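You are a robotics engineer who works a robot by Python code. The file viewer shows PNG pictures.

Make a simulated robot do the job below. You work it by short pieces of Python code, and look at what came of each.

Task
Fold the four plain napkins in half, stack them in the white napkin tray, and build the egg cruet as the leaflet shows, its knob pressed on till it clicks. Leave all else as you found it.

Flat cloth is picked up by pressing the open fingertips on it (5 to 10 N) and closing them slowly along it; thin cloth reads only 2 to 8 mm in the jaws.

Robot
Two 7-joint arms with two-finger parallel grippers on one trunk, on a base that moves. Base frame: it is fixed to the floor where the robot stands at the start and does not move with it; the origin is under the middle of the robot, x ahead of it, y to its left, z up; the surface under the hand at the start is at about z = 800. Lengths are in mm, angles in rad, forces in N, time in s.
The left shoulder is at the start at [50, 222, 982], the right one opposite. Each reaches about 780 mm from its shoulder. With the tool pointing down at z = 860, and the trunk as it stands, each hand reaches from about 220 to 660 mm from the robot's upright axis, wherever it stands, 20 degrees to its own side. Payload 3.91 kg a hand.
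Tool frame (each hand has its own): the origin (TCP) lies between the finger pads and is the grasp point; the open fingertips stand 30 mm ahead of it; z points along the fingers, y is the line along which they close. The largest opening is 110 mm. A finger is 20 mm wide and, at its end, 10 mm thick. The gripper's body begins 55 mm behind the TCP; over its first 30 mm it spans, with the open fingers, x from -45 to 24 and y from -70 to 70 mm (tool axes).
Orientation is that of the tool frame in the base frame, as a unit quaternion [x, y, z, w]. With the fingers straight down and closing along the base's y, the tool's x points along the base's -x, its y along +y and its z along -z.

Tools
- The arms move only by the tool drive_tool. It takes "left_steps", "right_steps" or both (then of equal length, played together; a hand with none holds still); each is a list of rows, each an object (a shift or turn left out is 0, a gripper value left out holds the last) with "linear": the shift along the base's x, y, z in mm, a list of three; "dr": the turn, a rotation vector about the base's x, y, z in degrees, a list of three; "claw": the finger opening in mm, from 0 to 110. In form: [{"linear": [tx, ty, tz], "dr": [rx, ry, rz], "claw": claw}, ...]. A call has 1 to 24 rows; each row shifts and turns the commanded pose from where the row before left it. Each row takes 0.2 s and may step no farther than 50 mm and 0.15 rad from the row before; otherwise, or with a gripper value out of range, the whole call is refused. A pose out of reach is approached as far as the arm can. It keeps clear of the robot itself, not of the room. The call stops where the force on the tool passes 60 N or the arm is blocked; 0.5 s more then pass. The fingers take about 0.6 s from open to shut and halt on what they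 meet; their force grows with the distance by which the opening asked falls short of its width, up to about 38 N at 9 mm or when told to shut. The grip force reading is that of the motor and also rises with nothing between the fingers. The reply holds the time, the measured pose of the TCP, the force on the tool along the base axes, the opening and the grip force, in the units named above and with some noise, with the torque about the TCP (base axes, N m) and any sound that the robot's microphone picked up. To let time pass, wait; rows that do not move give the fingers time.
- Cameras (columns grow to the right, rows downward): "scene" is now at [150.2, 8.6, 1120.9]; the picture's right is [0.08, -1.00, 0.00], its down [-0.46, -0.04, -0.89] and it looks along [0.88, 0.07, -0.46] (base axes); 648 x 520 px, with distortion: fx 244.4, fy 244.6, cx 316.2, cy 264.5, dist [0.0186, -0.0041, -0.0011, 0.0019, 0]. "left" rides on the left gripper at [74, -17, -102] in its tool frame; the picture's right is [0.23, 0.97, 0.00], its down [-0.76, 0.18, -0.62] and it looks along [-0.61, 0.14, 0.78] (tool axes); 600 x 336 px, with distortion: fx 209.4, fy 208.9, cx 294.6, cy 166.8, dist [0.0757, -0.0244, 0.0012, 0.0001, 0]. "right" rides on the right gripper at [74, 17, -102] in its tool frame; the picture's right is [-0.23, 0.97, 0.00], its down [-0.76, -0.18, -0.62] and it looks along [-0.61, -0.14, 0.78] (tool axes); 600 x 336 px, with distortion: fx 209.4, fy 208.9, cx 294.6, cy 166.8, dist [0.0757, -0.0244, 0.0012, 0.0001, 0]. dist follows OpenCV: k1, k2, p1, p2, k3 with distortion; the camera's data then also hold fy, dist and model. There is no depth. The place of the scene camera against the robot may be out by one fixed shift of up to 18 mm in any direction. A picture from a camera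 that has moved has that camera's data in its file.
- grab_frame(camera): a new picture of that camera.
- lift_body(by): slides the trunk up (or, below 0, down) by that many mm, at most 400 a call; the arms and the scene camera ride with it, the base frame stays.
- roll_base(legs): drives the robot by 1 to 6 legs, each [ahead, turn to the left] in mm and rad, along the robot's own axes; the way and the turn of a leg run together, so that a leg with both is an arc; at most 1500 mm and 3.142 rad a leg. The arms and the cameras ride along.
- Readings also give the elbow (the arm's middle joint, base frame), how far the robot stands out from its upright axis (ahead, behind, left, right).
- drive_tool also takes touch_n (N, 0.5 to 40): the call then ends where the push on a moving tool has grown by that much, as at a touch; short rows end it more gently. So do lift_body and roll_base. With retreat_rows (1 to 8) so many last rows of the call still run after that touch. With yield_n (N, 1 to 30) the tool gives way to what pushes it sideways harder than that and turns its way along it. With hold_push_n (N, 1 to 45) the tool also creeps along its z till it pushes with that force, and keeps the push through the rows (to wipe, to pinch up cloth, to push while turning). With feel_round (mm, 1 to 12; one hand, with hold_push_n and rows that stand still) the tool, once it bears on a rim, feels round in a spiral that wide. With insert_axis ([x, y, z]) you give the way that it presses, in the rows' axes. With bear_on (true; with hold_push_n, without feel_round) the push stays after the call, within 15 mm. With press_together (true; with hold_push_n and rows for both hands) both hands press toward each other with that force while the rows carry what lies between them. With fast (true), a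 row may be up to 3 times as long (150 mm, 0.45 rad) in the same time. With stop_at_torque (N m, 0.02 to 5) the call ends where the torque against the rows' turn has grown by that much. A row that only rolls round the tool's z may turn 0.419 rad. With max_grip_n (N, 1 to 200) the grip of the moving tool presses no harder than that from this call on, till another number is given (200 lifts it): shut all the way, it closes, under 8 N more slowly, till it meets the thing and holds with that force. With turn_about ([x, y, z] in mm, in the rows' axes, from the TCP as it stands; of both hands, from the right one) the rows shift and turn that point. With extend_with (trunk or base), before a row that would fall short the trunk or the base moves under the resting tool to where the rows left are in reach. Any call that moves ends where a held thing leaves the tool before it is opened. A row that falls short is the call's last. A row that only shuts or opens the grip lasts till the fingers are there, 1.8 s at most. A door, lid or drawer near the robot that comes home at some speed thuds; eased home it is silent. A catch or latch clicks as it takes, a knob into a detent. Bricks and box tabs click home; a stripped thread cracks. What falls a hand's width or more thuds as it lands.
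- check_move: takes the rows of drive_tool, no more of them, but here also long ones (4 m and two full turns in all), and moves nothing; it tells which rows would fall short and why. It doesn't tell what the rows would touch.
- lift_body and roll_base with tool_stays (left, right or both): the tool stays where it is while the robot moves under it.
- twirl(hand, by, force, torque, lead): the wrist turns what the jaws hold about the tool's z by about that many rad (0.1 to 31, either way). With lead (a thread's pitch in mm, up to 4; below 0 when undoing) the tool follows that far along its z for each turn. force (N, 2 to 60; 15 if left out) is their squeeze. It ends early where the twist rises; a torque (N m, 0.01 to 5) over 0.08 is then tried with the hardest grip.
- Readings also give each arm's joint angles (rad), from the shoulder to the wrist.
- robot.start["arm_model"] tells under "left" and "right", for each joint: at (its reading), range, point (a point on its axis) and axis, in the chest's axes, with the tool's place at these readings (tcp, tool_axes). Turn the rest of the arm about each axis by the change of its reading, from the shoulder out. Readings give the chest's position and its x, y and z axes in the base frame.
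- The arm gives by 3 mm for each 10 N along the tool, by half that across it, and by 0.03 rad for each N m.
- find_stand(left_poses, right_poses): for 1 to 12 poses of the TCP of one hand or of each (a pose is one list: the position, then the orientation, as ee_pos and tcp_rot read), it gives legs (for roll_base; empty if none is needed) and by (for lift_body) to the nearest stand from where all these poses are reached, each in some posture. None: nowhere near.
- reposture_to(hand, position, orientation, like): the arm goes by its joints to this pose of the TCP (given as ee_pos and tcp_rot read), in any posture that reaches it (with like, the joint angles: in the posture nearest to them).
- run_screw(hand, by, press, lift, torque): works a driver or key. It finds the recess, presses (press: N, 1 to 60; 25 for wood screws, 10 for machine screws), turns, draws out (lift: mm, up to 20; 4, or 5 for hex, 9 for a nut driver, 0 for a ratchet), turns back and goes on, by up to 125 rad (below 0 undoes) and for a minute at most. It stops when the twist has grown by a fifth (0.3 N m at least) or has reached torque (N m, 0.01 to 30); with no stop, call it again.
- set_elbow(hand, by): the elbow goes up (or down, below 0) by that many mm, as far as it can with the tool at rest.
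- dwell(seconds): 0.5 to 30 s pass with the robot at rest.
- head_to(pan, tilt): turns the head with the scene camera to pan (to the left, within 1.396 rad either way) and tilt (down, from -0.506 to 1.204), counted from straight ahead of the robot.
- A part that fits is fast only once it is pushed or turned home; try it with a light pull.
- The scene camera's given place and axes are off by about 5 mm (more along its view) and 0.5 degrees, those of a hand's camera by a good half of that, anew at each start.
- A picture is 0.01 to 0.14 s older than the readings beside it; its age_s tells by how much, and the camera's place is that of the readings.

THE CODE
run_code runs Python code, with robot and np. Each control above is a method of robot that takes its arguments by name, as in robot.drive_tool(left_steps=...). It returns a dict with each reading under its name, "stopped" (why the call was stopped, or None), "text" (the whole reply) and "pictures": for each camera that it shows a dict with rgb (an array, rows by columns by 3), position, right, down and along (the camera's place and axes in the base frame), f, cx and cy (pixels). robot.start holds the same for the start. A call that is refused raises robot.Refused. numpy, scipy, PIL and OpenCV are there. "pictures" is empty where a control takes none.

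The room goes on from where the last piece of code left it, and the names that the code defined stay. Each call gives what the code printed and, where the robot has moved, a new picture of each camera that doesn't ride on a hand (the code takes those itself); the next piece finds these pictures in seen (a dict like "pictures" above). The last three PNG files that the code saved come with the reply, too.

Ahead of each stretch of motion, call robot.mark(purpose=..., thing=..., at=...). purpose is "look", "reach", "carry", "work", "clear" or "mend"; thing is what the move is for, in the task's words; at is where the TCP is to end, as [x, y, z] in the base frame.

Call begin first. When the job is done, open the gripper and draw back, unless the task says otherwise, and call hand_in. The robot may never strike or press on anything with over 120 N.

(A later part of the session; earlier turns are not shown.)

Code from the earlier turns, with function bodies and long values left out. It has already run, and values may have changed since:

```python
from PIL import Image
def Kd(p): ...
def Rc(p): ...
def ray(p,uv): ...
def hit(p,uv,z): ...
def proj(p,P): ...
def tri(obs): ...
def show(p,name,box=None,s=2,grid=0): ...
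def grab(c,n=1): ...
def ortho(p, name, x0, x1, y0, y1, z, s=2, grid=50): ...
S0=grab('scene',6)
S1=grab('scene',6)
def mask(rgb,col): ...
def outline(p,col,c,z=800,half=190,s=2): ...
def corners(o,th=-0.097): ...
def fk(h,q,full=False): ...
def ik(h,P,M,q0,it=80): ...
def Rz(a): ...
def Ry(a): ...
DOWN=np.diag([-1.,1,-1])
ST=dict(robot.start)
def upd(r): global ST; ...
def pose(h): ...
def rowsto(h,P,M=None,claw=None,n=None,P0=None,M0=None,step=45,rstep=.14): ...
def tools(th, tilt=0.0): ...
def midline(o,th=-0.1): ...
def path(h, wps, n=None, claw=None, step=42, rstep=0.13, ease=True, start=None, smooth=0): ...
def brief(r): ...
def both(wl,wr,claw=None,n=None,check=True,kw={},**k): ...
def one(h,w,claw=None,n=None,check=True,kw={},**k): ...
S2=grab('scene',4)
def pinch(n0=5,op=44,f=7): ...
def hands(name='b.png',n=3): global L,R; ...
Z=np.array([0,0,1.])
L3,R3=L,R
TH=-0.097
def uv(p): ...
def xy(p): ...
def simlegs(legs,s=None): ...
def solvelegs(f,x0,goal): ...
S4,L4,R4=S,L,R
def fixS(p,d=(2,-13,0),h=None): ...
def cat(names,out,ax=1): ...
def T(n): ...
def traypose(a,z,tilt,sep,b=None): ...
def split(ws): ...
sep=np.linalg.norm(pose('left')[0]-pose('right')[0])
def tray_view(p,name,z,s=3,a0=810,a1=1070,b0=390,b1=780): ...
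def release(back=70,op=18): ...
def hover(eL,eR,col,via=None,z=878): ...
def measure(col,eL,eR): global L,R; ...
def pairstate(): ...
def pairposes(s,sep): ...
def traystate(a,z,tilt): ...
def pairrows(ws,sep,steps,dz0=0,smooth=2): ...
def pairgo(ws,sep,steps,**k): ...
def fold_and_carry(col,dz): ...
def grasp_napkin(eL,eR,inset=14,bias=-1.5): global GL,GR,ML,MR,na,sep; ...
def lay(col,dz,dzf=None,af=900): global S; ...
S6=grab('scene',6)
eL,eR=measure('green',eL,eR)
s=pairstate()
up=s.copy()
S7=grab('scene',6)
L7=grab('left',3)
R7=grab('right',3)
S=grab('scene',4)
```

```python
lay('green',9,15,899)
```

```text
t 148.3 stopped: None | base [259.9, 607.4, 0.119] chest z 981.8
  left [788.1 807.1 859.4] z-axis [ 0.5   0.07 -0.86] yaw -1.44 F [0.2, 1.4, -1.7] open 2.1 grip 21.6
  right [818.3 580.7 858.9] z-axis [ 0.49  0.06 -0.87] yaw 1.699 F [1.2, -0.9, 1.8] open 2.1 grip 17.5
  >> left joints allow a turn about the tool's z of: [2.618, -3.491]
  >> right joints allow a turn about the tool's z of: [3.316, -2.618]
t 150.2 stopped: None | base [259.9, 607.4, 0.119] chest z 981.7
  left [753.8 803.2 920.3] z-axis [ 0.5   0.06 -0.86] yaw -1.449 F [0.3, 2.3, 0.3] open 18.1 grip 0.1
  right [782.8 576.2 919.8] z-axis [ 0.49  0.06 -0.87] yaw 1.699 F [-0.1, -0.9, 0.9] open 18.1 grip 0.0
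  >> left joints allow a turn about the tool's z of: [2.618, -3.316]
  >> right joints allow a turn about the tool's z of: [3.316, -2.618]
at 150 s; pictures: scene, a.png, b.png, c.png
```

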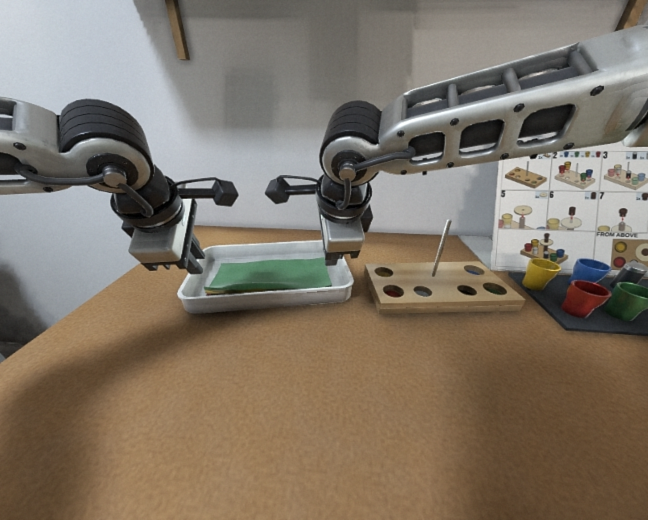

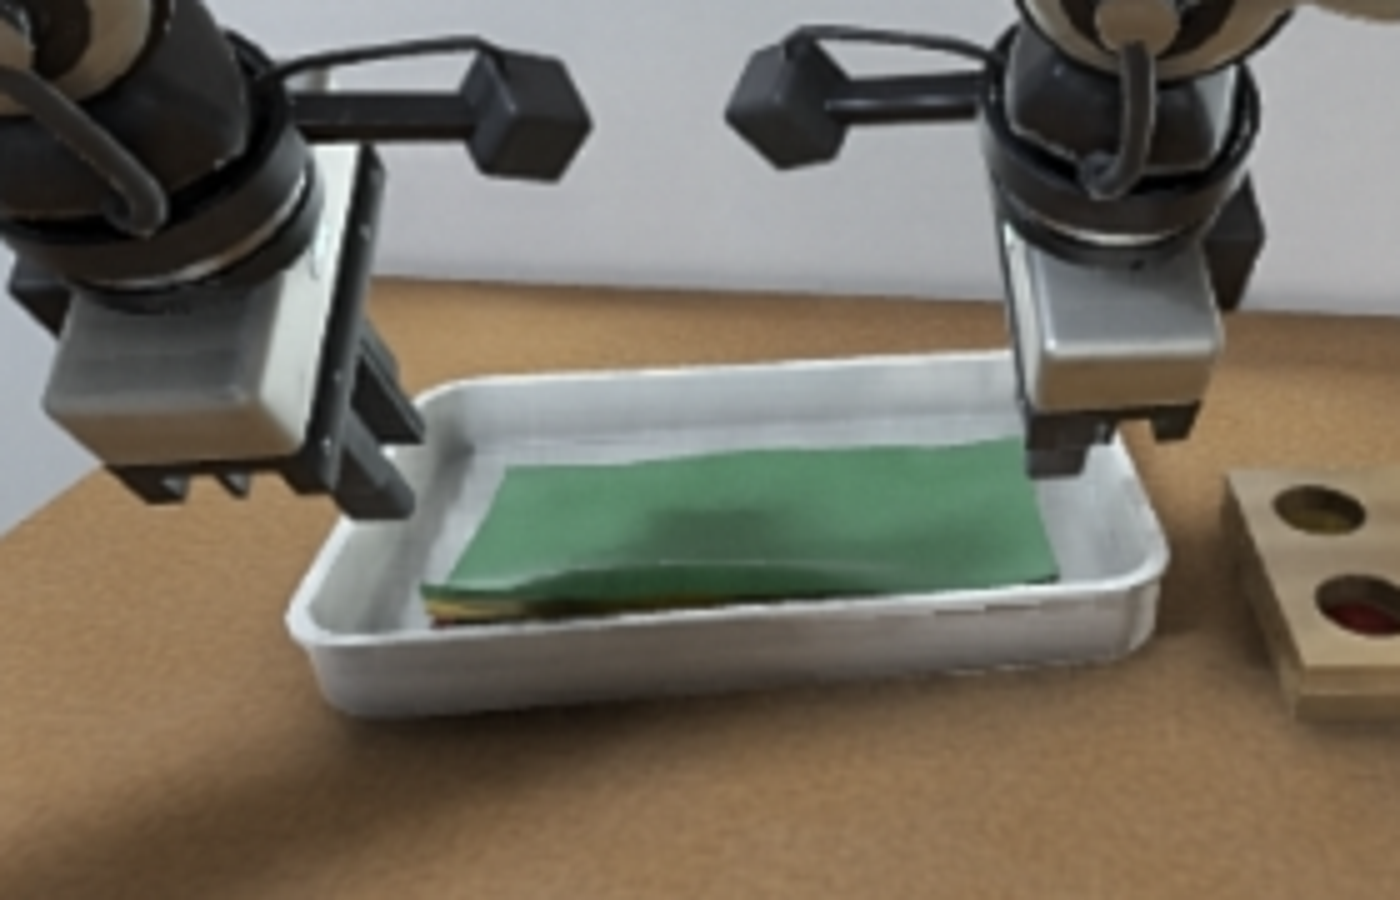

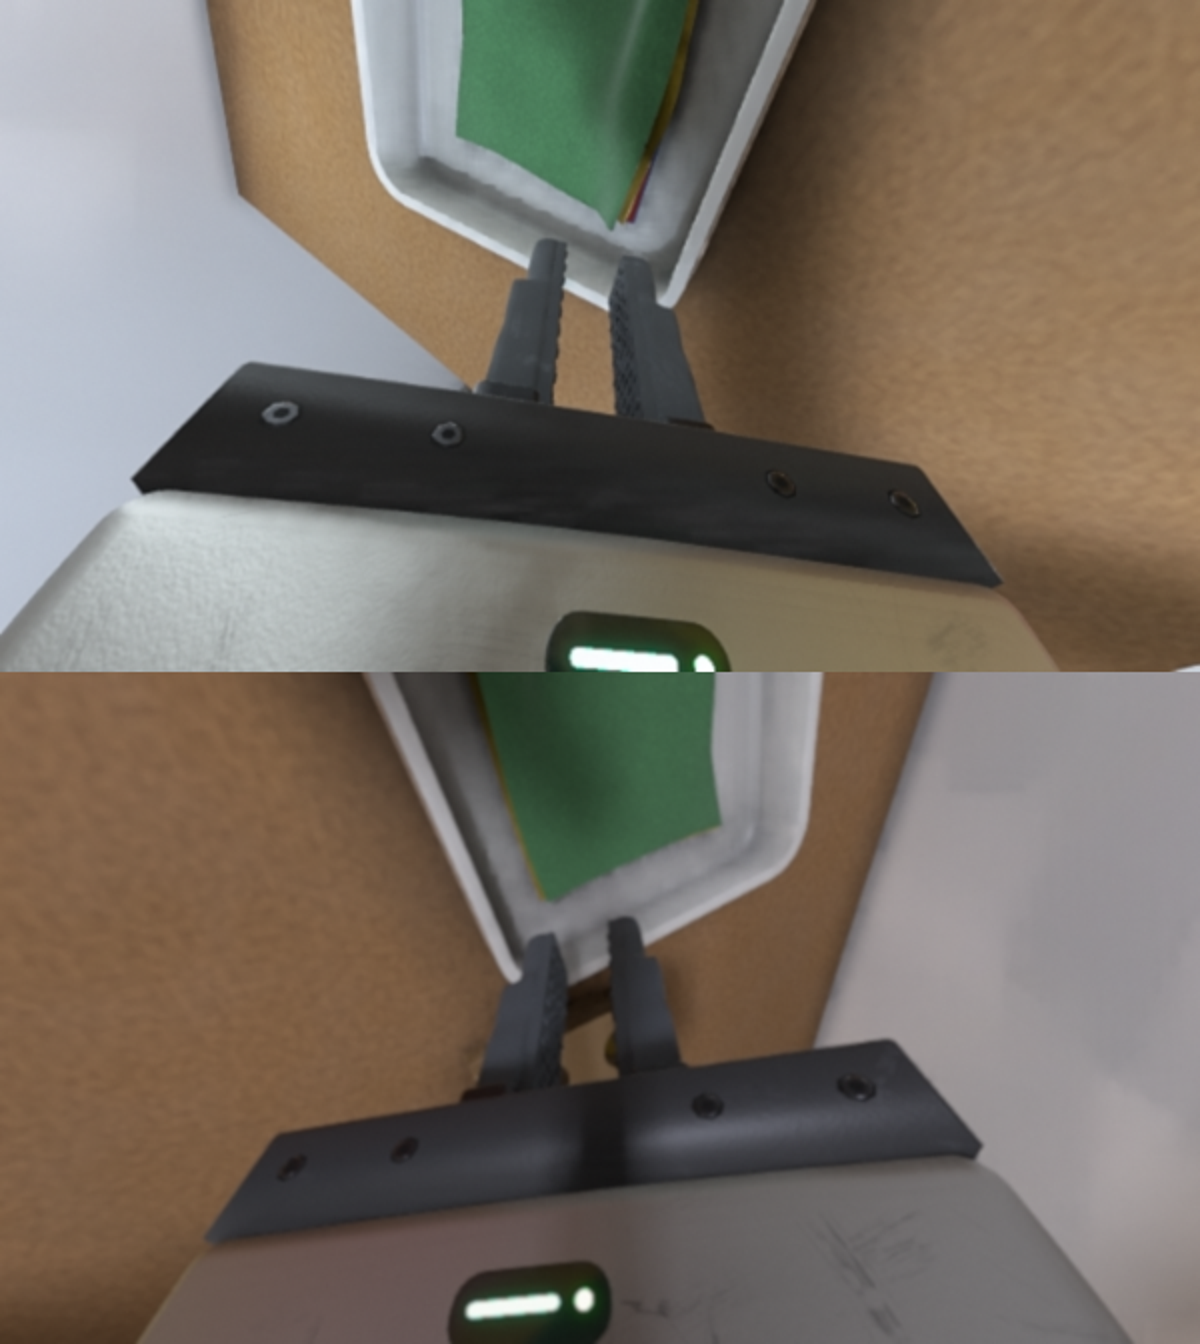

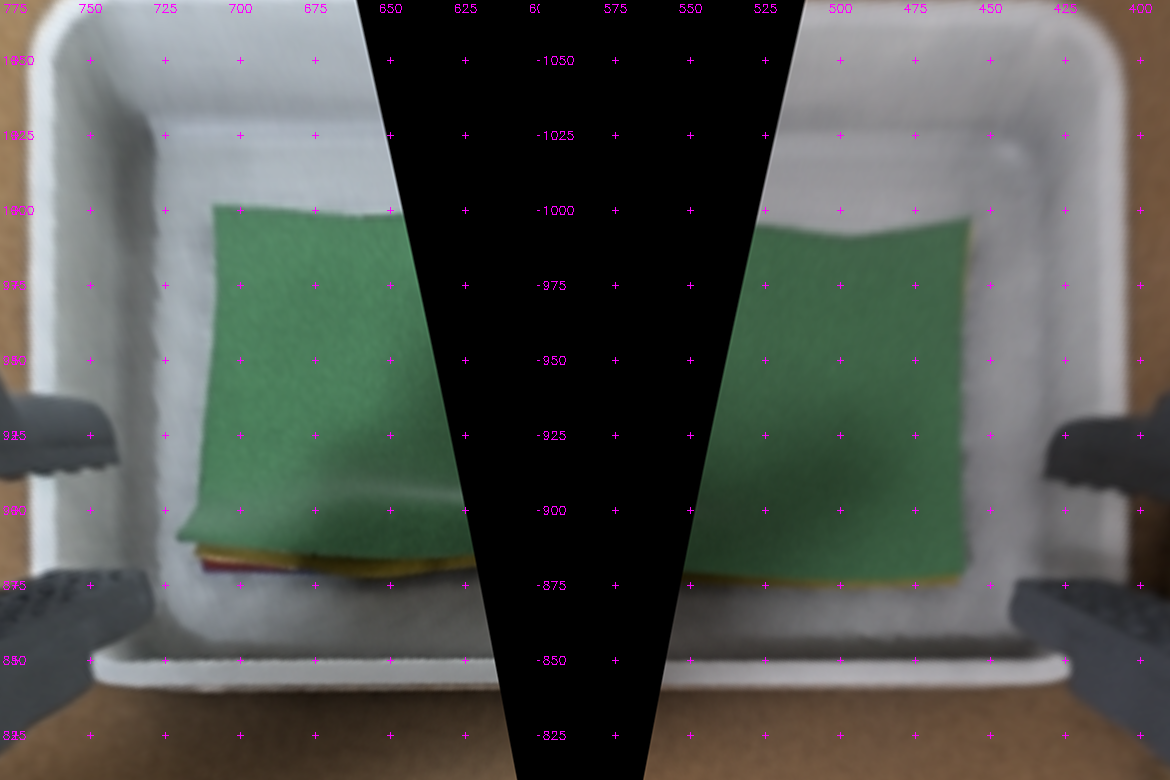

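```python
Image.fromarray(np.vstack([L7['rgb'],R7['rgb']])).resize((1200,1344),Image.BICUBIC).save('a.png')
show(S6,'b.png',(360,200,540,290),8,grid=10)
show(S0,'c.png',(260,220,410,290),10,grid=10)
```

```text
at 150 s; pictures: a.png, b.png, c.png
```

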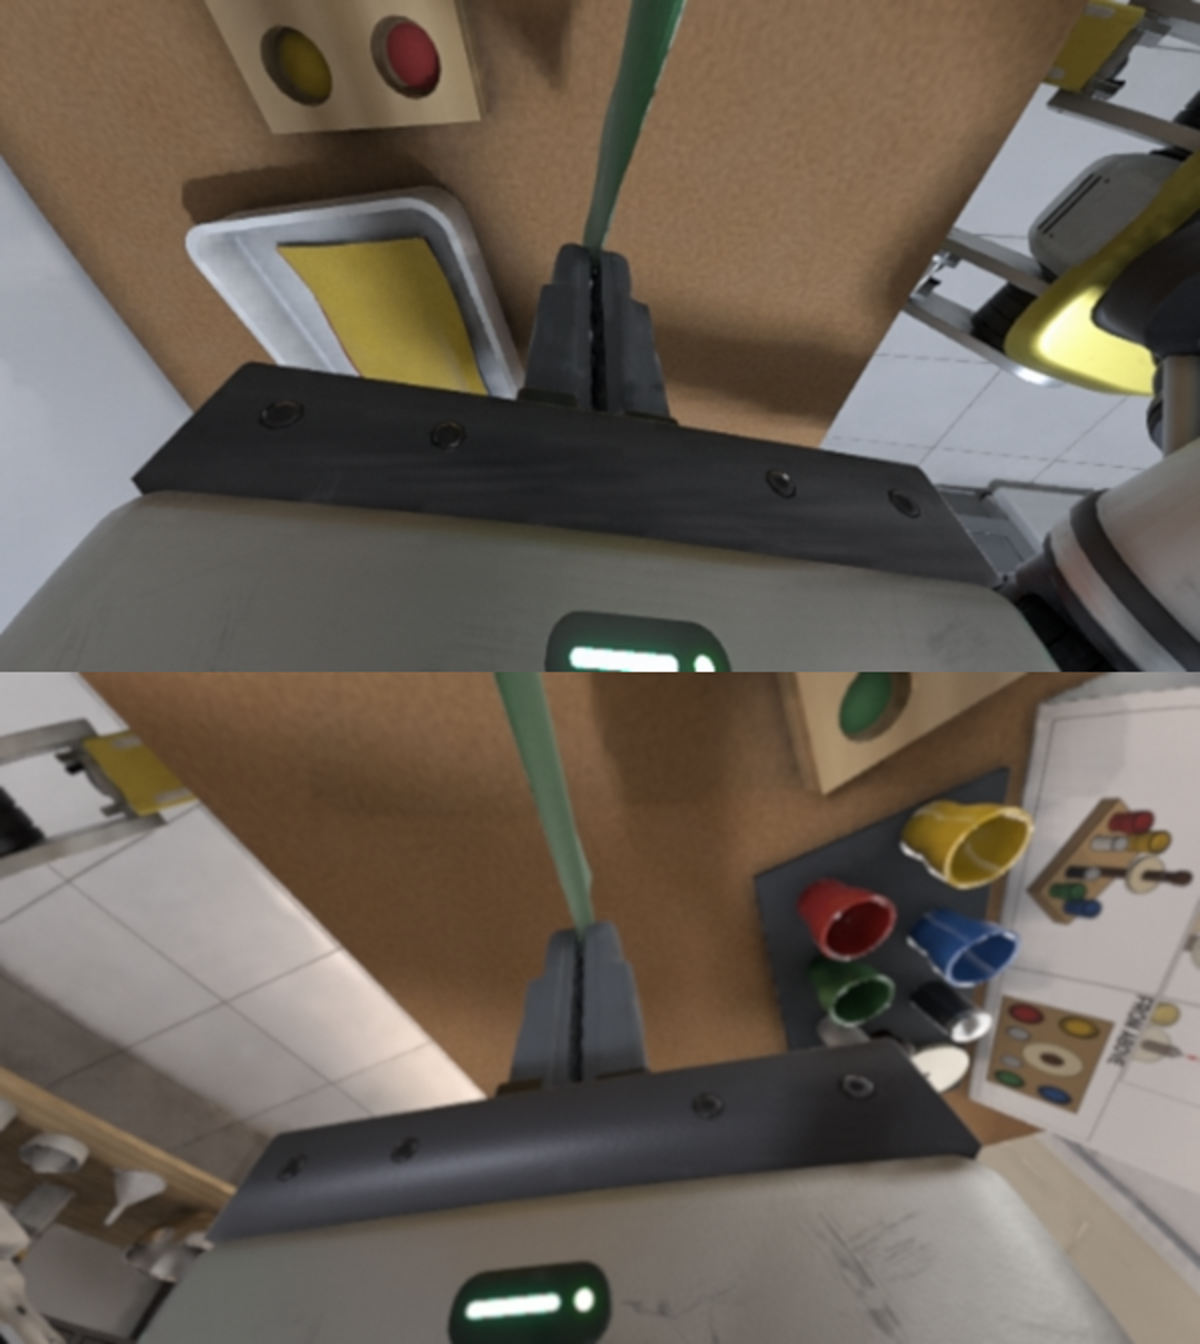

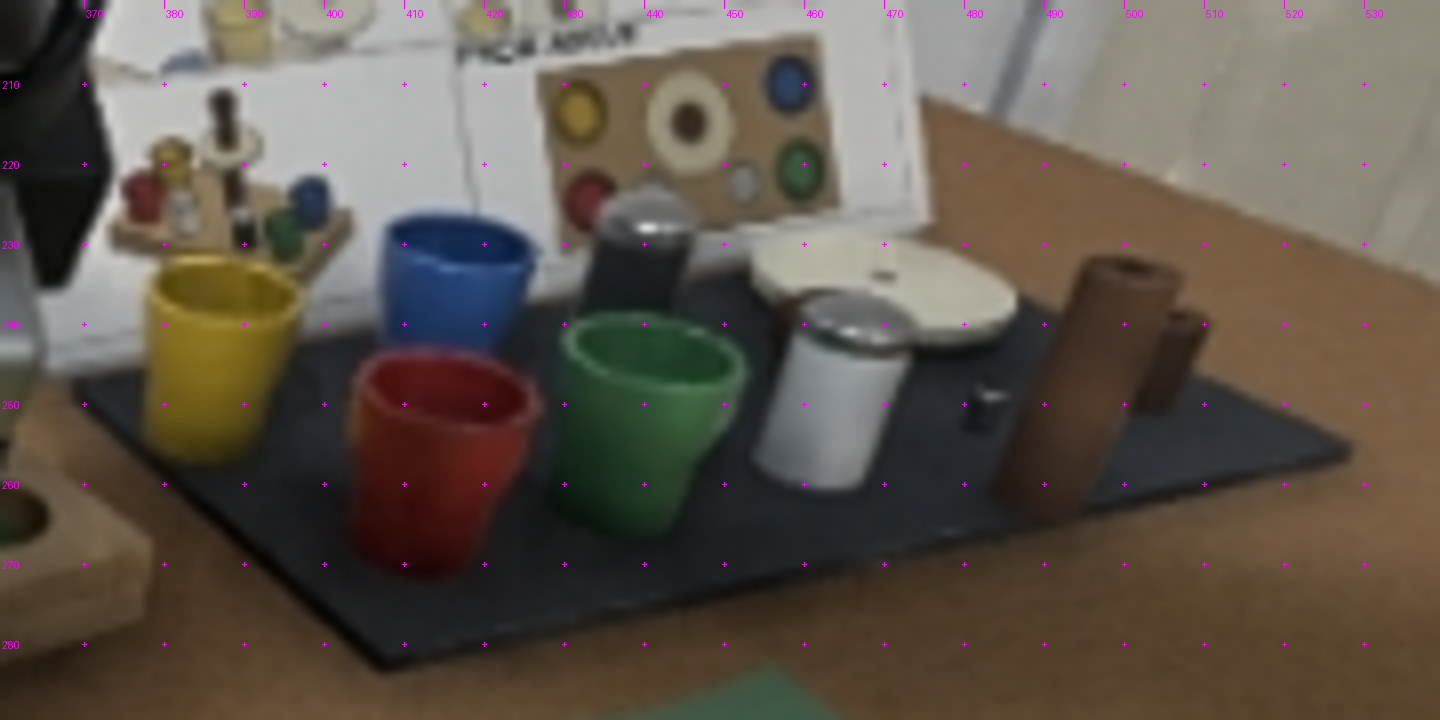

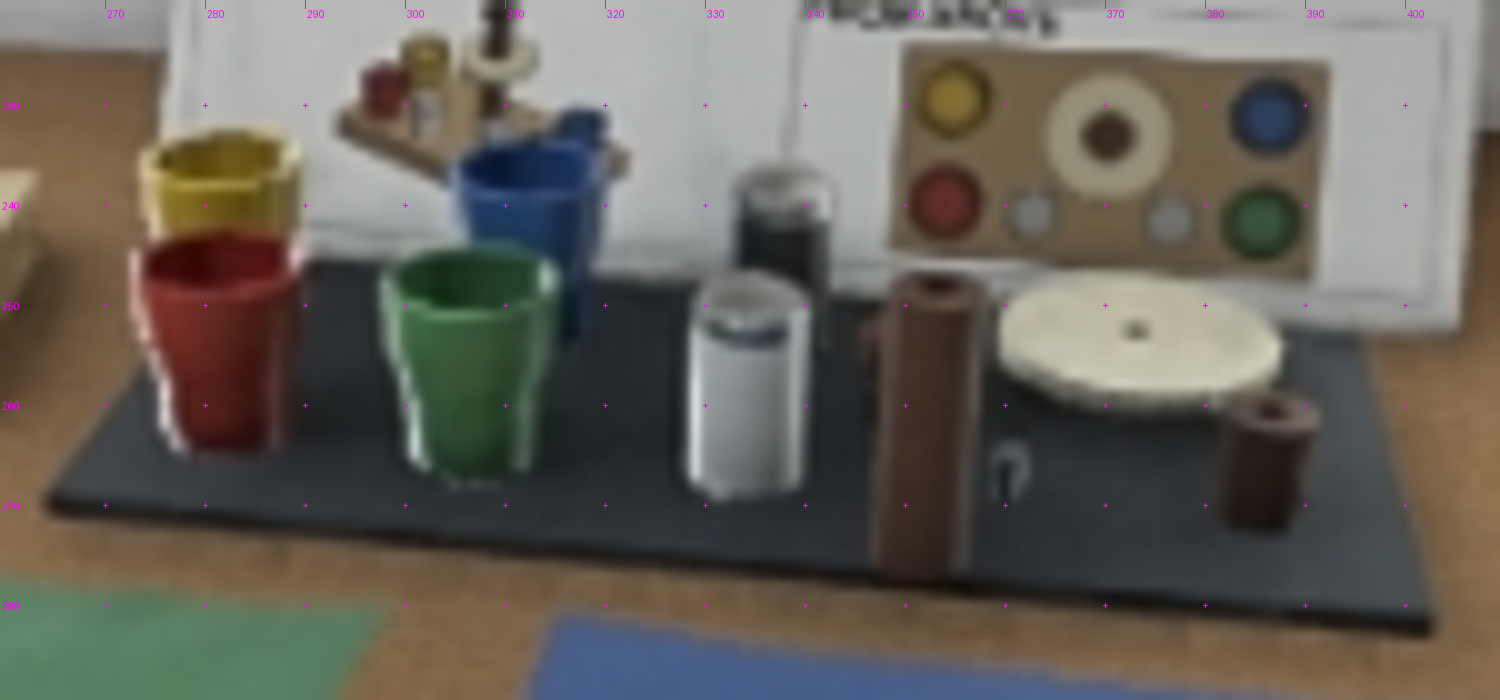

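```python
s0=fixS(S0,h=0);s1=fixS(S1,h=0);s6=fixS(S6,h=-0.3);s4=fixS(S4,h=0.12)
ob={'red':((281.5,246),(415.6,248)),'yellow':((281.6,235.5),(387.5,235.4)),'green':((306.5,247.7),(441.3,243.8)),'blue':((312.2,236.5),(417,229.5)),
'salt':((334.4,249.5),(467,239.3)),'pepper':((337.7,238.5),(440.4,225.8)),'long':((353.1,248.2),(500.8,233)),'disc':((373.1,252.5),(469.9,233.8)),'short':((386.7,260.5),(507.4,239.3)),'peg':((360.6,265),(482.9,248.8)),
'boardFL':((264.3,269.3),(407.5,282)),'boardFR':((402.5,281.3),(528,255.3))}
PT={}
for k,(a,b) in ob.items():
    X,e=tri([(s0,a),(s6,b)]);PT[k]=X;print(k,X,uv(X),e)
print('rod top',tri([(s1,(412,66.5)),(s4,(448,219.5)),(s6,(308.5,212))]));print('rod foot',tri([(s1,(399.5,121.5)),(s4,(432,275)),(s6,(309,263.5))]))
print('knob',hit(s1,(574,170),835))
show(S1,'a.png',(510,130,648,230),10,grid=10)
ortho(L7,T('1'),720,920,380,520,832,s=4);ortho(R4,T('2'),720,920,220,520,832,s=4);cat([T('1'),T('2')],'b.png')
show(S4,'c.png',(360,130,648,340),5,grid=10)
```

```text
red [748.97 135.95 860.28] [732.28 207.85] [array([-0.1,  0.5]), array([ 0. , -0.7])]
yellow [827.06 151.53 860.78] [808.5  230.92] [array([-0.1,  0.3]), array([ 0. , -0.4])]
green [741.09  67.46 860.54] [731.07 138.92] [array([-0.2,  0.7]), array([ 0. , -0.9])]
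blue [825.    59.9  860.91] [815.32 139.52] [array([-0.1,  0.4]), array([ 0. , -0.5])]
salt [733.47  -6.1  860.89] [730.61  64.97] [array([-0.2,  0.8]), array([ 0.1, -1. ])]
pepper [819.02 -15.01 859.74] [816.62  64.38] [array([-0.1,  0.2]), array([ 0. , -0.3])]
long [692.61 -50.39 884.59] [694.23  16.93] [array([-0.1,  0.6]), array([ 0.1, -0.7])]
disc [ 799.35 -116.94  826.56] [806.92 -38.97] [array([-0.1,  0.6]), array([ 0. , -0.7])]
short [ 716.98 -138.49  841.92] [727.02 -68.4 ] [array([-0.2,  1. ]), array([ 0.1, -1.1])]
peg [729.63 -76.37 821.17] [733.6   -5.35] [array([-0.1,  0.6]), array([ 0. , -0.6])]
boardFL [711.6  178.94 806.02] [690.93 247.02] [array([-0.3,  1. ]), array([-0. , -1.3])]
boardFR [ 675.24 -173.25  808.11] [ 688.85 -107.04] [array([-0.2,  0.8]), array([ 0. , -0.9])]
rod top (array([837.78, 356.84, 947.94]), [array([-0.3,  0.7]), array([0.5, 0.5]), array([-0.5, -1. ])])
rod foot (array([837.75, 356.52, 827.38]), [array([-0.7,  1. ]), array([ 0.1, -0.1]), array([ 0.1, -1.2])])
knob [799.42 -42.27 835.  ]
at 150 s; pictures: a.png, b.png, c.png
```

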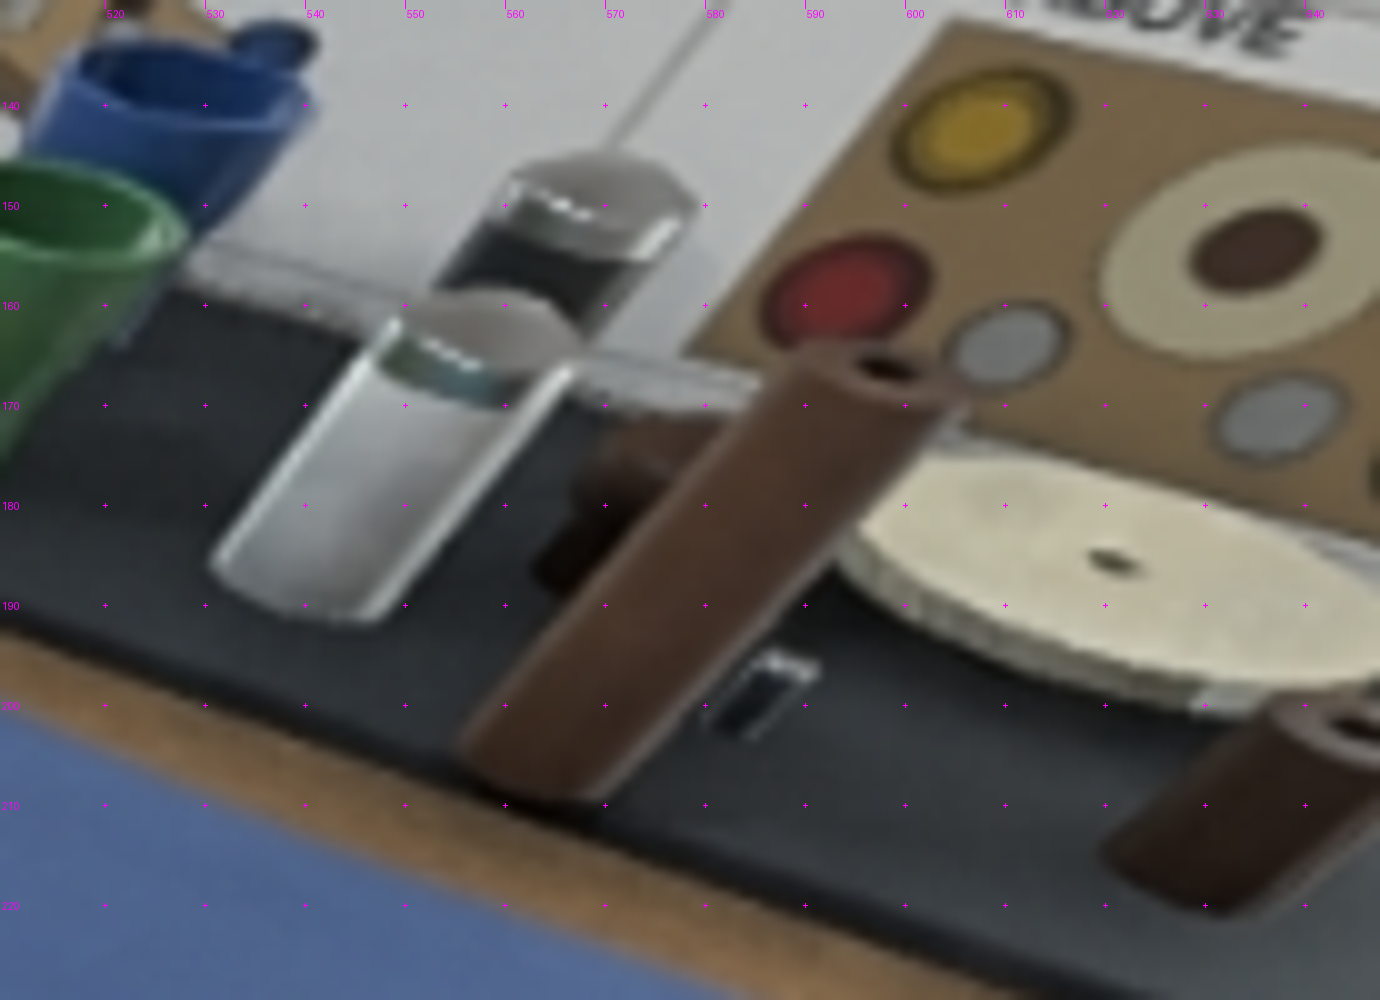

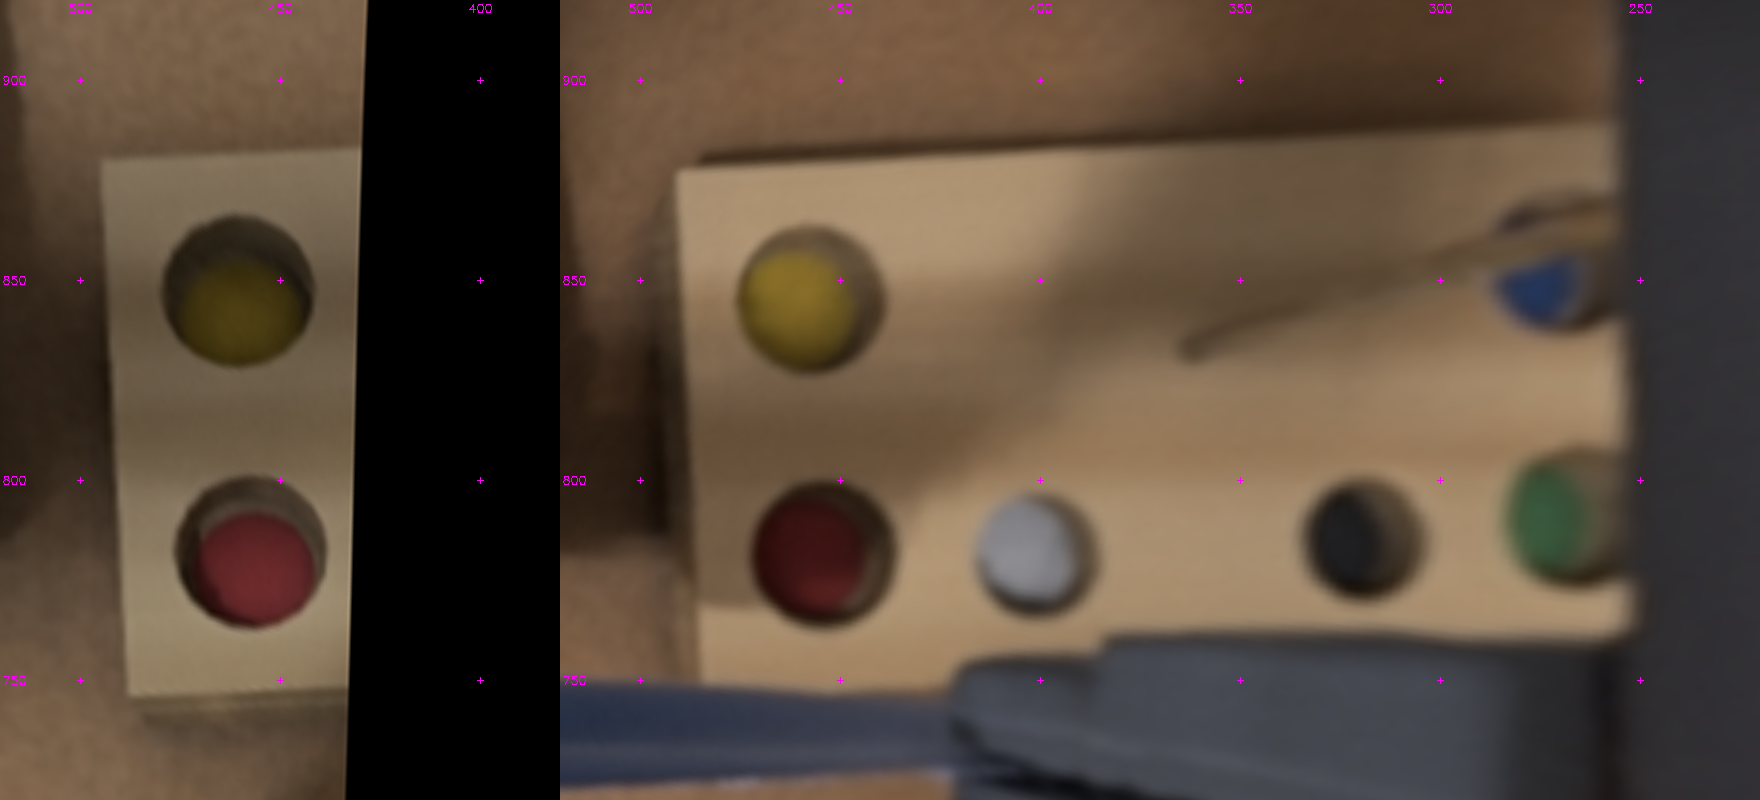

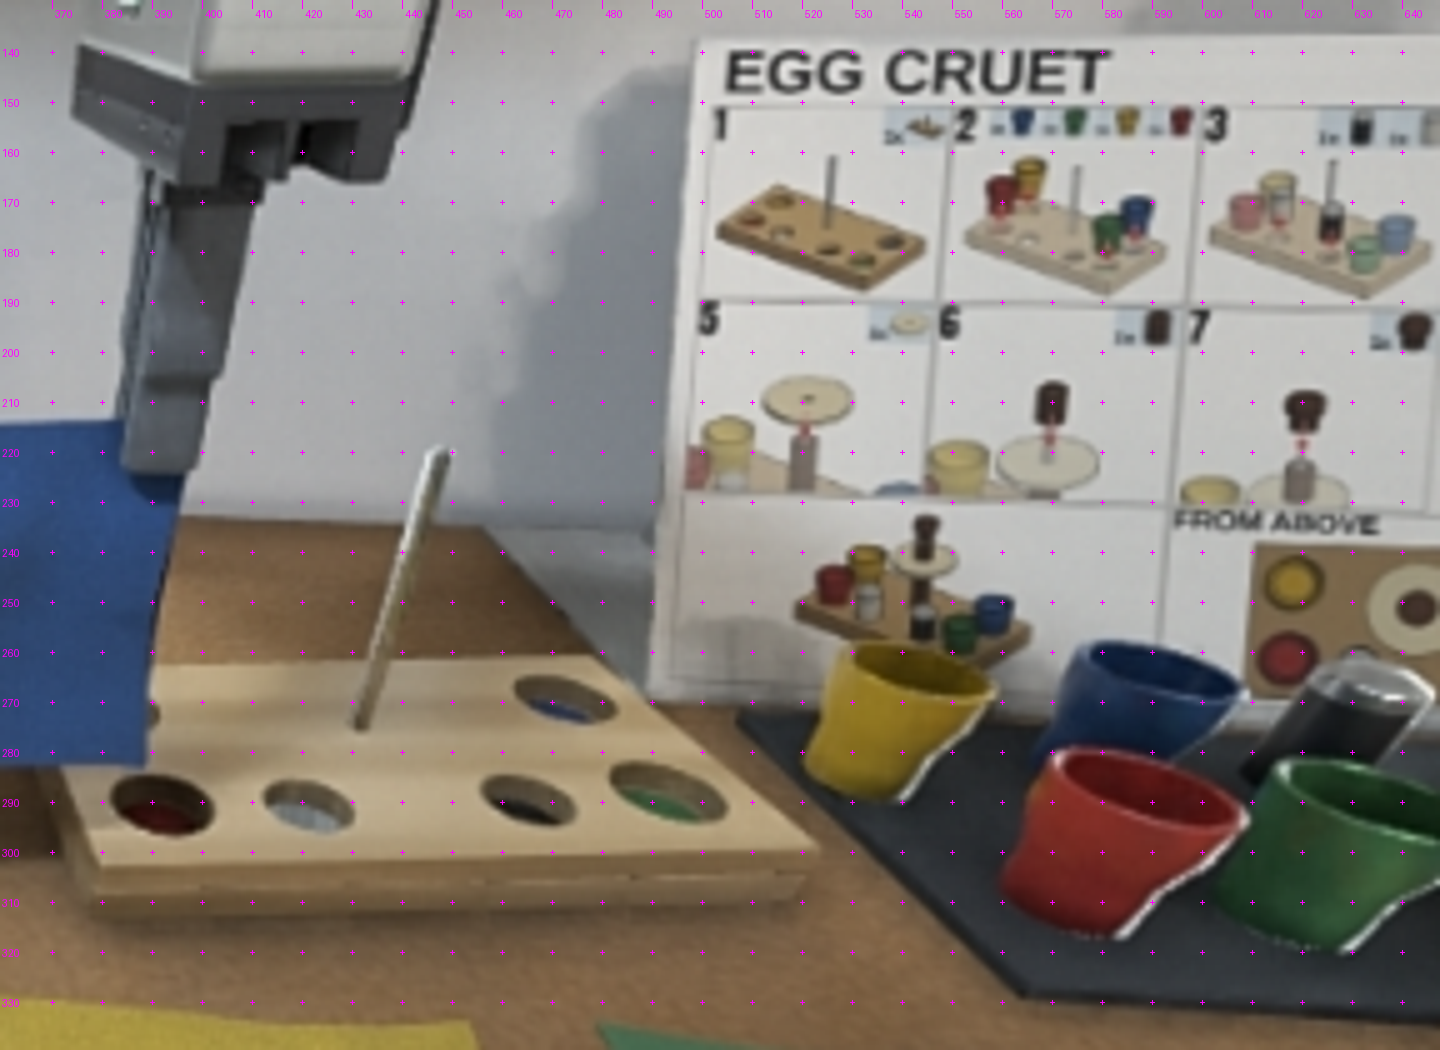

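```python
def torobot(p,b,cz=982):
    q=dict(p);M=Rz(-b[2]);q['position']=M@(p['position']-np.array([b[0],b[1],0]))
    for k in('right','down','along'):q[k]=M@p[k]
    return q
l3=torobot(L3,(0,0,0));l7=torobot(L7,(262.5-2.9,606.5+.9+1,-0.3))
print(l3['position'],l7['position'])
print('pelvis corner',tri([(l3,(552,133)),(l7,(503,173))]))
print('hip cyl',tri([(l3,(526,120)),(l7,(487,160))]))
print('thigh plate end',tri([(l3,(476,116)),(l7,(452,152))]))
print('thigh yellow low',tri([(l3,(438,98)),(l7,(430,128))]))
print('leaflet TL',tri([(s0,(282.7,155.3)),(s4,(498,137.3))]),'BL',hit(s4,(487,270),800),'BR',hit(s0,(405.5,252.5),800),hit(s6,(475.5,227.5),800))
s2=fixS(S2,h=0)
print('bracket foot',tri([(s2,(271,70)),(s6,(399,65))]))
show(L7,'a.png',(420,0,600,260),5,grid=10)
print(hit(s2,(304,14),1350),hit(s0,(378,49),1350),hit(s0,(383,5),1350))
```

```text
[ 507.3  -20.5 1110.6] [ 428.69  -46.18 1109.9 ]
pelvis corner (array([-38.51, 131.9 , 721.77]), [array([ 0. , -1.7]), array([-0.3,  1.6])])
hip cyl (array([-88.67, 150.19, 622.87]), [array([ 0., -0.]), array([-0.,  0.])])
thigh plate end (array([-189.87,  241.32,  395.78]), [array([0.6, 1.6]), array([-0.4, -1.7])])
thigh yellow low (array([-562.45,  412.24, -337.98]), [array([0.5, 1.3]), array([-0.3, -1.3])])
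leaflet TL (array([1051.41,  179.94, 1064.45]), [array([-0. ,  0.1]), array([ 0.1, -0.2])]) BL [898.61 197.92 800.  ] BR [ 869.75 -228.61  800.  ] [ 859.8 -232.7  800. ]
bracket foot (array([1067.87,   -4.42, 1219.96]), [array([-0. , -0.1]), array([-0. ,  0.1])])
[1117.62 -107.8  1350.  ] [1121.93 -113.95 1350.  ] [ 839.8   -83.62 1350.  ]
at 150 s; pictures: a.png
```

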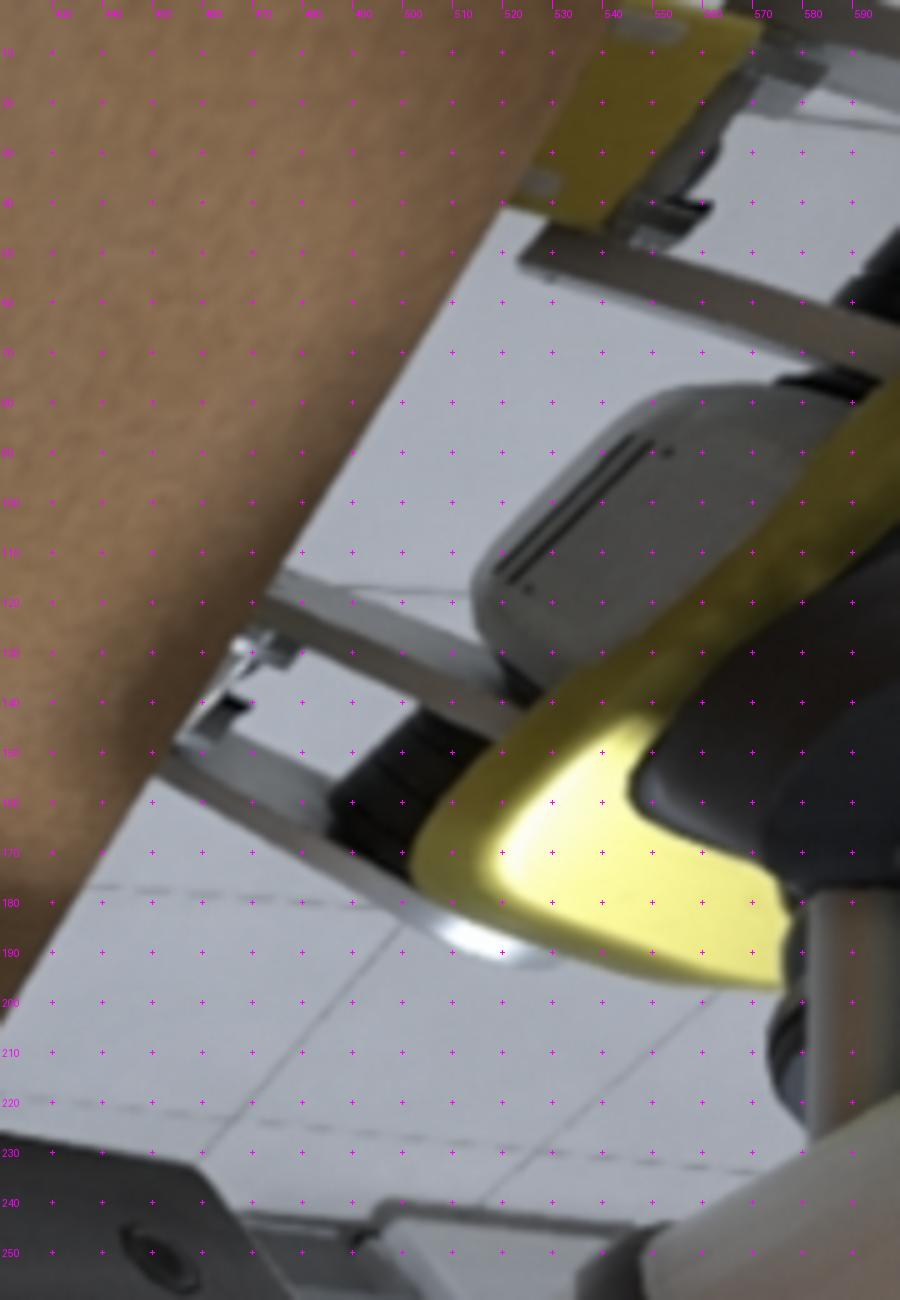

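```python
def down(yaw): return Rz(yaw)@DOWN      # yaw 0: camera toward the robot, fingers close along y
thc=0.05
TG=[((825,60,875),TH),((825,60,960),TH),((827,151,875),TH),((741,67,875),TH),((749,136,875),TH),((846,459,885),thc),((846,459,1000),thc),((782,456,885),thc),((854,270,885),thc),((790,267,885),thc),
((733,-6,875),TH-.6),((819,-15,875),TH-.6),((781,402,885),thc-1.05),((785,320,885),thc+1.05),((785,320,885),thc-1.75),((693,-50,890),TH),((838,357,1045),0),((838,357,910),0),((799,-117,845),TH),((799,-117,940),TH),((717,-138,855),TH),((775,-45,850),TH)]
def evalstand(u,v,psi,cz,vb=False):
    c=np.r_[xy((u,v)),cz];Rb=Rz(psi+TH);q0=np.array([2.3,.6,-2.05,1.5,-.9,1.6,-2.0]);worst=0;bad=[]
    for P,yaw in TG:
        Pr=Rb.T@(np.array(P,float)-c);M=Rb.T@down(yaw);d=np.linalg.norm(Pr+Z*190-[50,-222,0]);worst=max(worst,d)
        q,e,er=ik('right',Pr,M,q0+np.r_[np.zeros(6),-(yaw-psi-TH)])
        if e>1 or er>.01:bad.append((P,round(yaw,2),round(e)))
        if vb:print(P,round(yaw,2),round(d),q)
    return round(worst),bad
for st in[(265,458,.2,1100),(255,440,.35,1100),(240,420,.5,1100),(255,470,.35,1100)]:print(st,evalstand(*st))
evalstand(255,450,.35,1100,True)
```

```text
(265, 458, 0.2, 1100) (538, [((785, 320, 885), 1.1, 25), ((799, -117, 845), -0.1, 23), ((799, -117, 940), -0.1, 25), ((717, -138, 855), -0.1, 23)])
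(255, 440, 0.35, 1100) (520, [((785, 320, 885), 1.1, 10), ((799, -117, 845), -0.1, 21), ((799, -117, 940), -0.1, 23), ((717, -138, 855), -0.1, 20)])
(240, 420, 0.5, 1100) (510, [((785, 320, 885), 1.1, 5), ((799, -117, 845), -0.1, 19), ((799, -117, 940), -0.1, 20), ((717, -138, 855), -0.1, 28)])
(255, 470, 0.35, 1100) (537, [((785, 320, 885), 1.1, 11), ((799, -117, 845), -0.1, 32), ((799, -117, 940), -0.1, 35), ((717, -138, 855), -0.1, 35)])
(825, 60, 875) -0.1 454 [ 2.09  1.29 -2.34  1.51 -1.41  1.31 -2.65]
(825, 60, 960) -0.1 456 [ 2.26  1.3  -2.27  1.5  -1.4   1.56 -2.65]
(827, 151, 875) -0.1 433 [ 2.03  1.12 -2.3   1.62 -1.39  1.26 -2.4 ]
(741, 67, 875) -0.1 374 [ 2.3   1.62 -2.4   1.89 -1.63  1.49 -2.5 ]
(749, 136, 875) -0.1 360 [ 2.2   1.4  -2.39  1.96 -1.55  1.35 -2.27]
(846, 459, 885) 0.05 505 [ 1.82  0.27 -2.12  1.21 -1.15  1.23 -2.14]
(846, 459, 1000) 0.05 512 [ 2.    0.28 -2.04  1.16 -1.05  1.45 -2.19]
(782, 456, 885) 0.05 448 [ 1.91  0.34 -2.15  1.54 -1.2   1.15 -1.92]
(854, 270, 885) 0.05 456 [ 1.93  0.79 -2.2   1.5  -1.28  1.23 -2.36]
(790, 267, 885) 0.05 392 [ 2.03  0.91 -2.26  1.81 -1.37  1.2  -2.17]
(733, -6, 875) -0.7 403 [ 2.38  1.79 -2.35  1.76 -1.72  1.62 -2.15]
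(819, -15, 875) -0.7 481 [ 2.14  1.38 -2.38  1.36 -1.42  1.35 -2.27]
(781, 402, 885) -1.0 421 [ 1.95  0.51 -2.18  1.68 -1.25  1.14 -0.89]
(785, 320, 885) 1.1 397 [ 1.56  0.91 -1.63  1.84 -1.63  1.51 -2.97]
(785, 320, 885) -1.7 397 [ 2.    0.76 -2.23  1.79 -1.33  1.17 -0.31]
(693, -50, 890) -0.1 398 [ 2.44  1.99 -2.19  1.79 -1.85  1.83 -2.93]
(838, 357, 1045) 0 477 [ 2.15  0.57 -2.05  1.38 -1.07  1.54 -2.2 ]
(838, 357, 910) 0 457 [ 1.95  0.59 -2.15  1.49 -1.21  1.25 -2.14]
(799, -117, 845) -0.1 526 [ 1.55  1.53 -1.78  1.28 -1.57  1.33 -2.97]
(799, -117, 940) -0.1 523 [ 2.59  1.53 -2.54  1.29 -1.61  1.61 -2.97]
(717, -138, 855) -0.1 481 [ 1.45  1.78 -1.67  1.52 -1.6   1.35 -2.97]
(775, -45, 850) -0.1 462 [ 2.26  1.58 -2.45  1.46 -1.56  1.38 -2.91]
at 150 s; pictures: none, as the robot has not moved
```

```python
from scipy.optimize import minimize
FOOT=np.array([[215,165],[215,-165],[-290,180],[-290,-180]],float)
def cost(p,vb=False):
    legs=[[p[0]*100,p[1]],[p[2]*100,p[3]],[p[4]*100,p[5]]]
    e,w,tr=simlegs(legs);u,v=uv(e);psi=e[2]-TH
    sh=np.array([u+50*np.cos(psi)+222*np.sin(psi),v+50*np.sin(psi)-222*np.cos(psi)])
    c=np.sum(np.hypot(p[0::2]*.33,p[1::2]))+((sh[0]-370)/8)**2+((sh[1]-258)/8)**2+(max(0,w-495)/5)**2+(max(0,psi-.5)/.03)**2+(max(0,.15-psi)/.03)**2
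    if vb:print(np.round(legs,3).tolist(),'uv',round(u),round(v),'psi',round(psi,2),'shoulder',sh,'knee',round(w),'cost',round(c,2))
    return c
res=[]
for x0 in([-1,.8,-2,0,2,-.6],[-2,.8,-1,-.5,3,-.2],[-2,0,1.5,-.9,1.5,.9],[-2,.5,0,-1.2,2.5,.9],[-3,1.2,1,-.6,1,-.4]):
    o=minimize(cost,np.array(x0,float),method='BFGS',options={'maxiter':80});cost(o.x,True);res.append(o)
```

```text
[[63.53, 1.182], [-288.096, -0.006], [50.445, -0.891]] uv 219 429 psi 0.5 shoulder [369.76 258.15] knee 495 cost 3.06
[[-170.262, 1.307], [-268.653, -0.718], [292.185, -0.361]] uv 229 437 psi 0.44 shoulder [369.81 258.08] knee 494 cost 3.59
[[-263.072, -0.254], [300.514, -1.034], [56.002, 1.501]] uv 231 439 psi 0.43 shoulder [369.08 258.07] knee 495 cost 3.87
[[-217.69, -0.411], [312.638, -0.932], [10.876, 1.559]] uv 231 439 psi 0.43 shoulder [369.24 258.38] knee 495 cost 3.79
[[-130.89, 1.522], [-222.367, -1.276], [212.321, -0.027]] uv 231 438 psi 0.44 shoulder [369.57 258.23] knee 495 cost 3.76
at 150 s; pictures: none, as the robot has not moved
```

```python
HIP=np.array([[-150,185],[-150,-185],[10,185],[10,-185],[-290,150],[-290,-150]],float)
def cost2(p,vb=False):
    legs=[[p[0]*100,p[1]],[p[2]*100,p[3]],[p[4]*100,p[5]]];e,w,tr=simlegs(legs)
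    hu=max(max(uv(k)[0] for k in HIP@Rz(t[2])[:2,:2].T+t[:2]) for t in tr[::4])
    if vb:print('hip u',round(hu))
    return cost(p,vb)+(max(0,hu-335)/5)**2
best=None
for x0 in([-.5,1,-2.5,0,1.5,-.85],[-1.7,1.3,-2.6,-.7,2.9,-.36]):
    o=minimize(cost2,np.array(x0,float),method='BFGS',options={'maxiter':50});cost2(o.x,True)
    if best is None or o.fun<best.fun:best=o
p=best.x;legs=[[float(p[0]*100),float(p[1])],[float(p[2]*100),float(p[3])],[float(p[4]*100),float(p[5])]]
print(legs)
```

```text
hip u 335
[[-86.419, 1.358], [-258.345, -0.042], [148.07, -1.035]] uv 220 429 psi 0.5 shoulder [369.97 258.1 ] knee 488 cost 3.39
hip u 335
[[-87.024, 1.363], [-279.032, -0.35], [182.401, -0.729]] uv 219 429 psi 0.5 shoulder [369.82 258.  ] knee 487 cost 3.32
[[-87.02418792948698, 1.3632979504087472], [-279.0318865470856, -0.3495237110901629], [182.4005597110411, -0.7294726949748661]]
at 150 s; pictures: none, as the robot has not moved
```

```python
robot.mark(purpose="reach",thing="blue egg cup",at=[825,60,875])
r=brief(robot.lift_body(by=118))
r=brief(robot.roll_base(legs=legs))
print(uv(ST['robot x, y, heading']),ST['robot x, y, heading'][2]-TH)
r=upd(robot.head_to(pan=-0.62,tilt=0.66))
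S8=grab('scene',6);show(S8,'a.png',s=2);hands();L8,R8=L,R
```

```text
t 152.2 stopped: None | base [260.0, 607.4, 0.119] chest z 1099.5
  left [ 753.9  802.8 1037. ] z-axis [ 0.5   0.06 -0.86] yaw -1.449 F [0.1, 2.3, 0.2] open 18.1 grip 0.0
  right [ 783.4  575.9 1037.1] z-axis [ 0.49  0.06 -0.87] yaw 1.699 F [0.4, -1.4, 0.0] open 18.1 grip 0.1
t 163.8 stopped: stopped in leg 3: the robot was blocked (the scanner: something stands in the base's way); the commanded pose is now the measured one | base [256.6, 396.8, 0.423] chest z 1099.5
  left [ 662.3  732.4 1037.6] z-axis [ 0.46  0.21 -0.87] yaw -1.142 F [-0.1, 1.3, -2.6] open 18.1 grip 0.2
  right [ 758.7  525.3 1037.7] z-axis [ 0.45  0.21 -0.87] yaw 2.005 F [1.1, -1.1, 1.9] open 18.1 grip 0.1
  >> stops so far: 1
  >> stopped in leg 3: the robot was blocked (the scanner: something stands in the base's way); the commanded pose is now the measured one
[216.96 419.79] 0.52
at 165 s; pictures: scene, a.png, b.png
```

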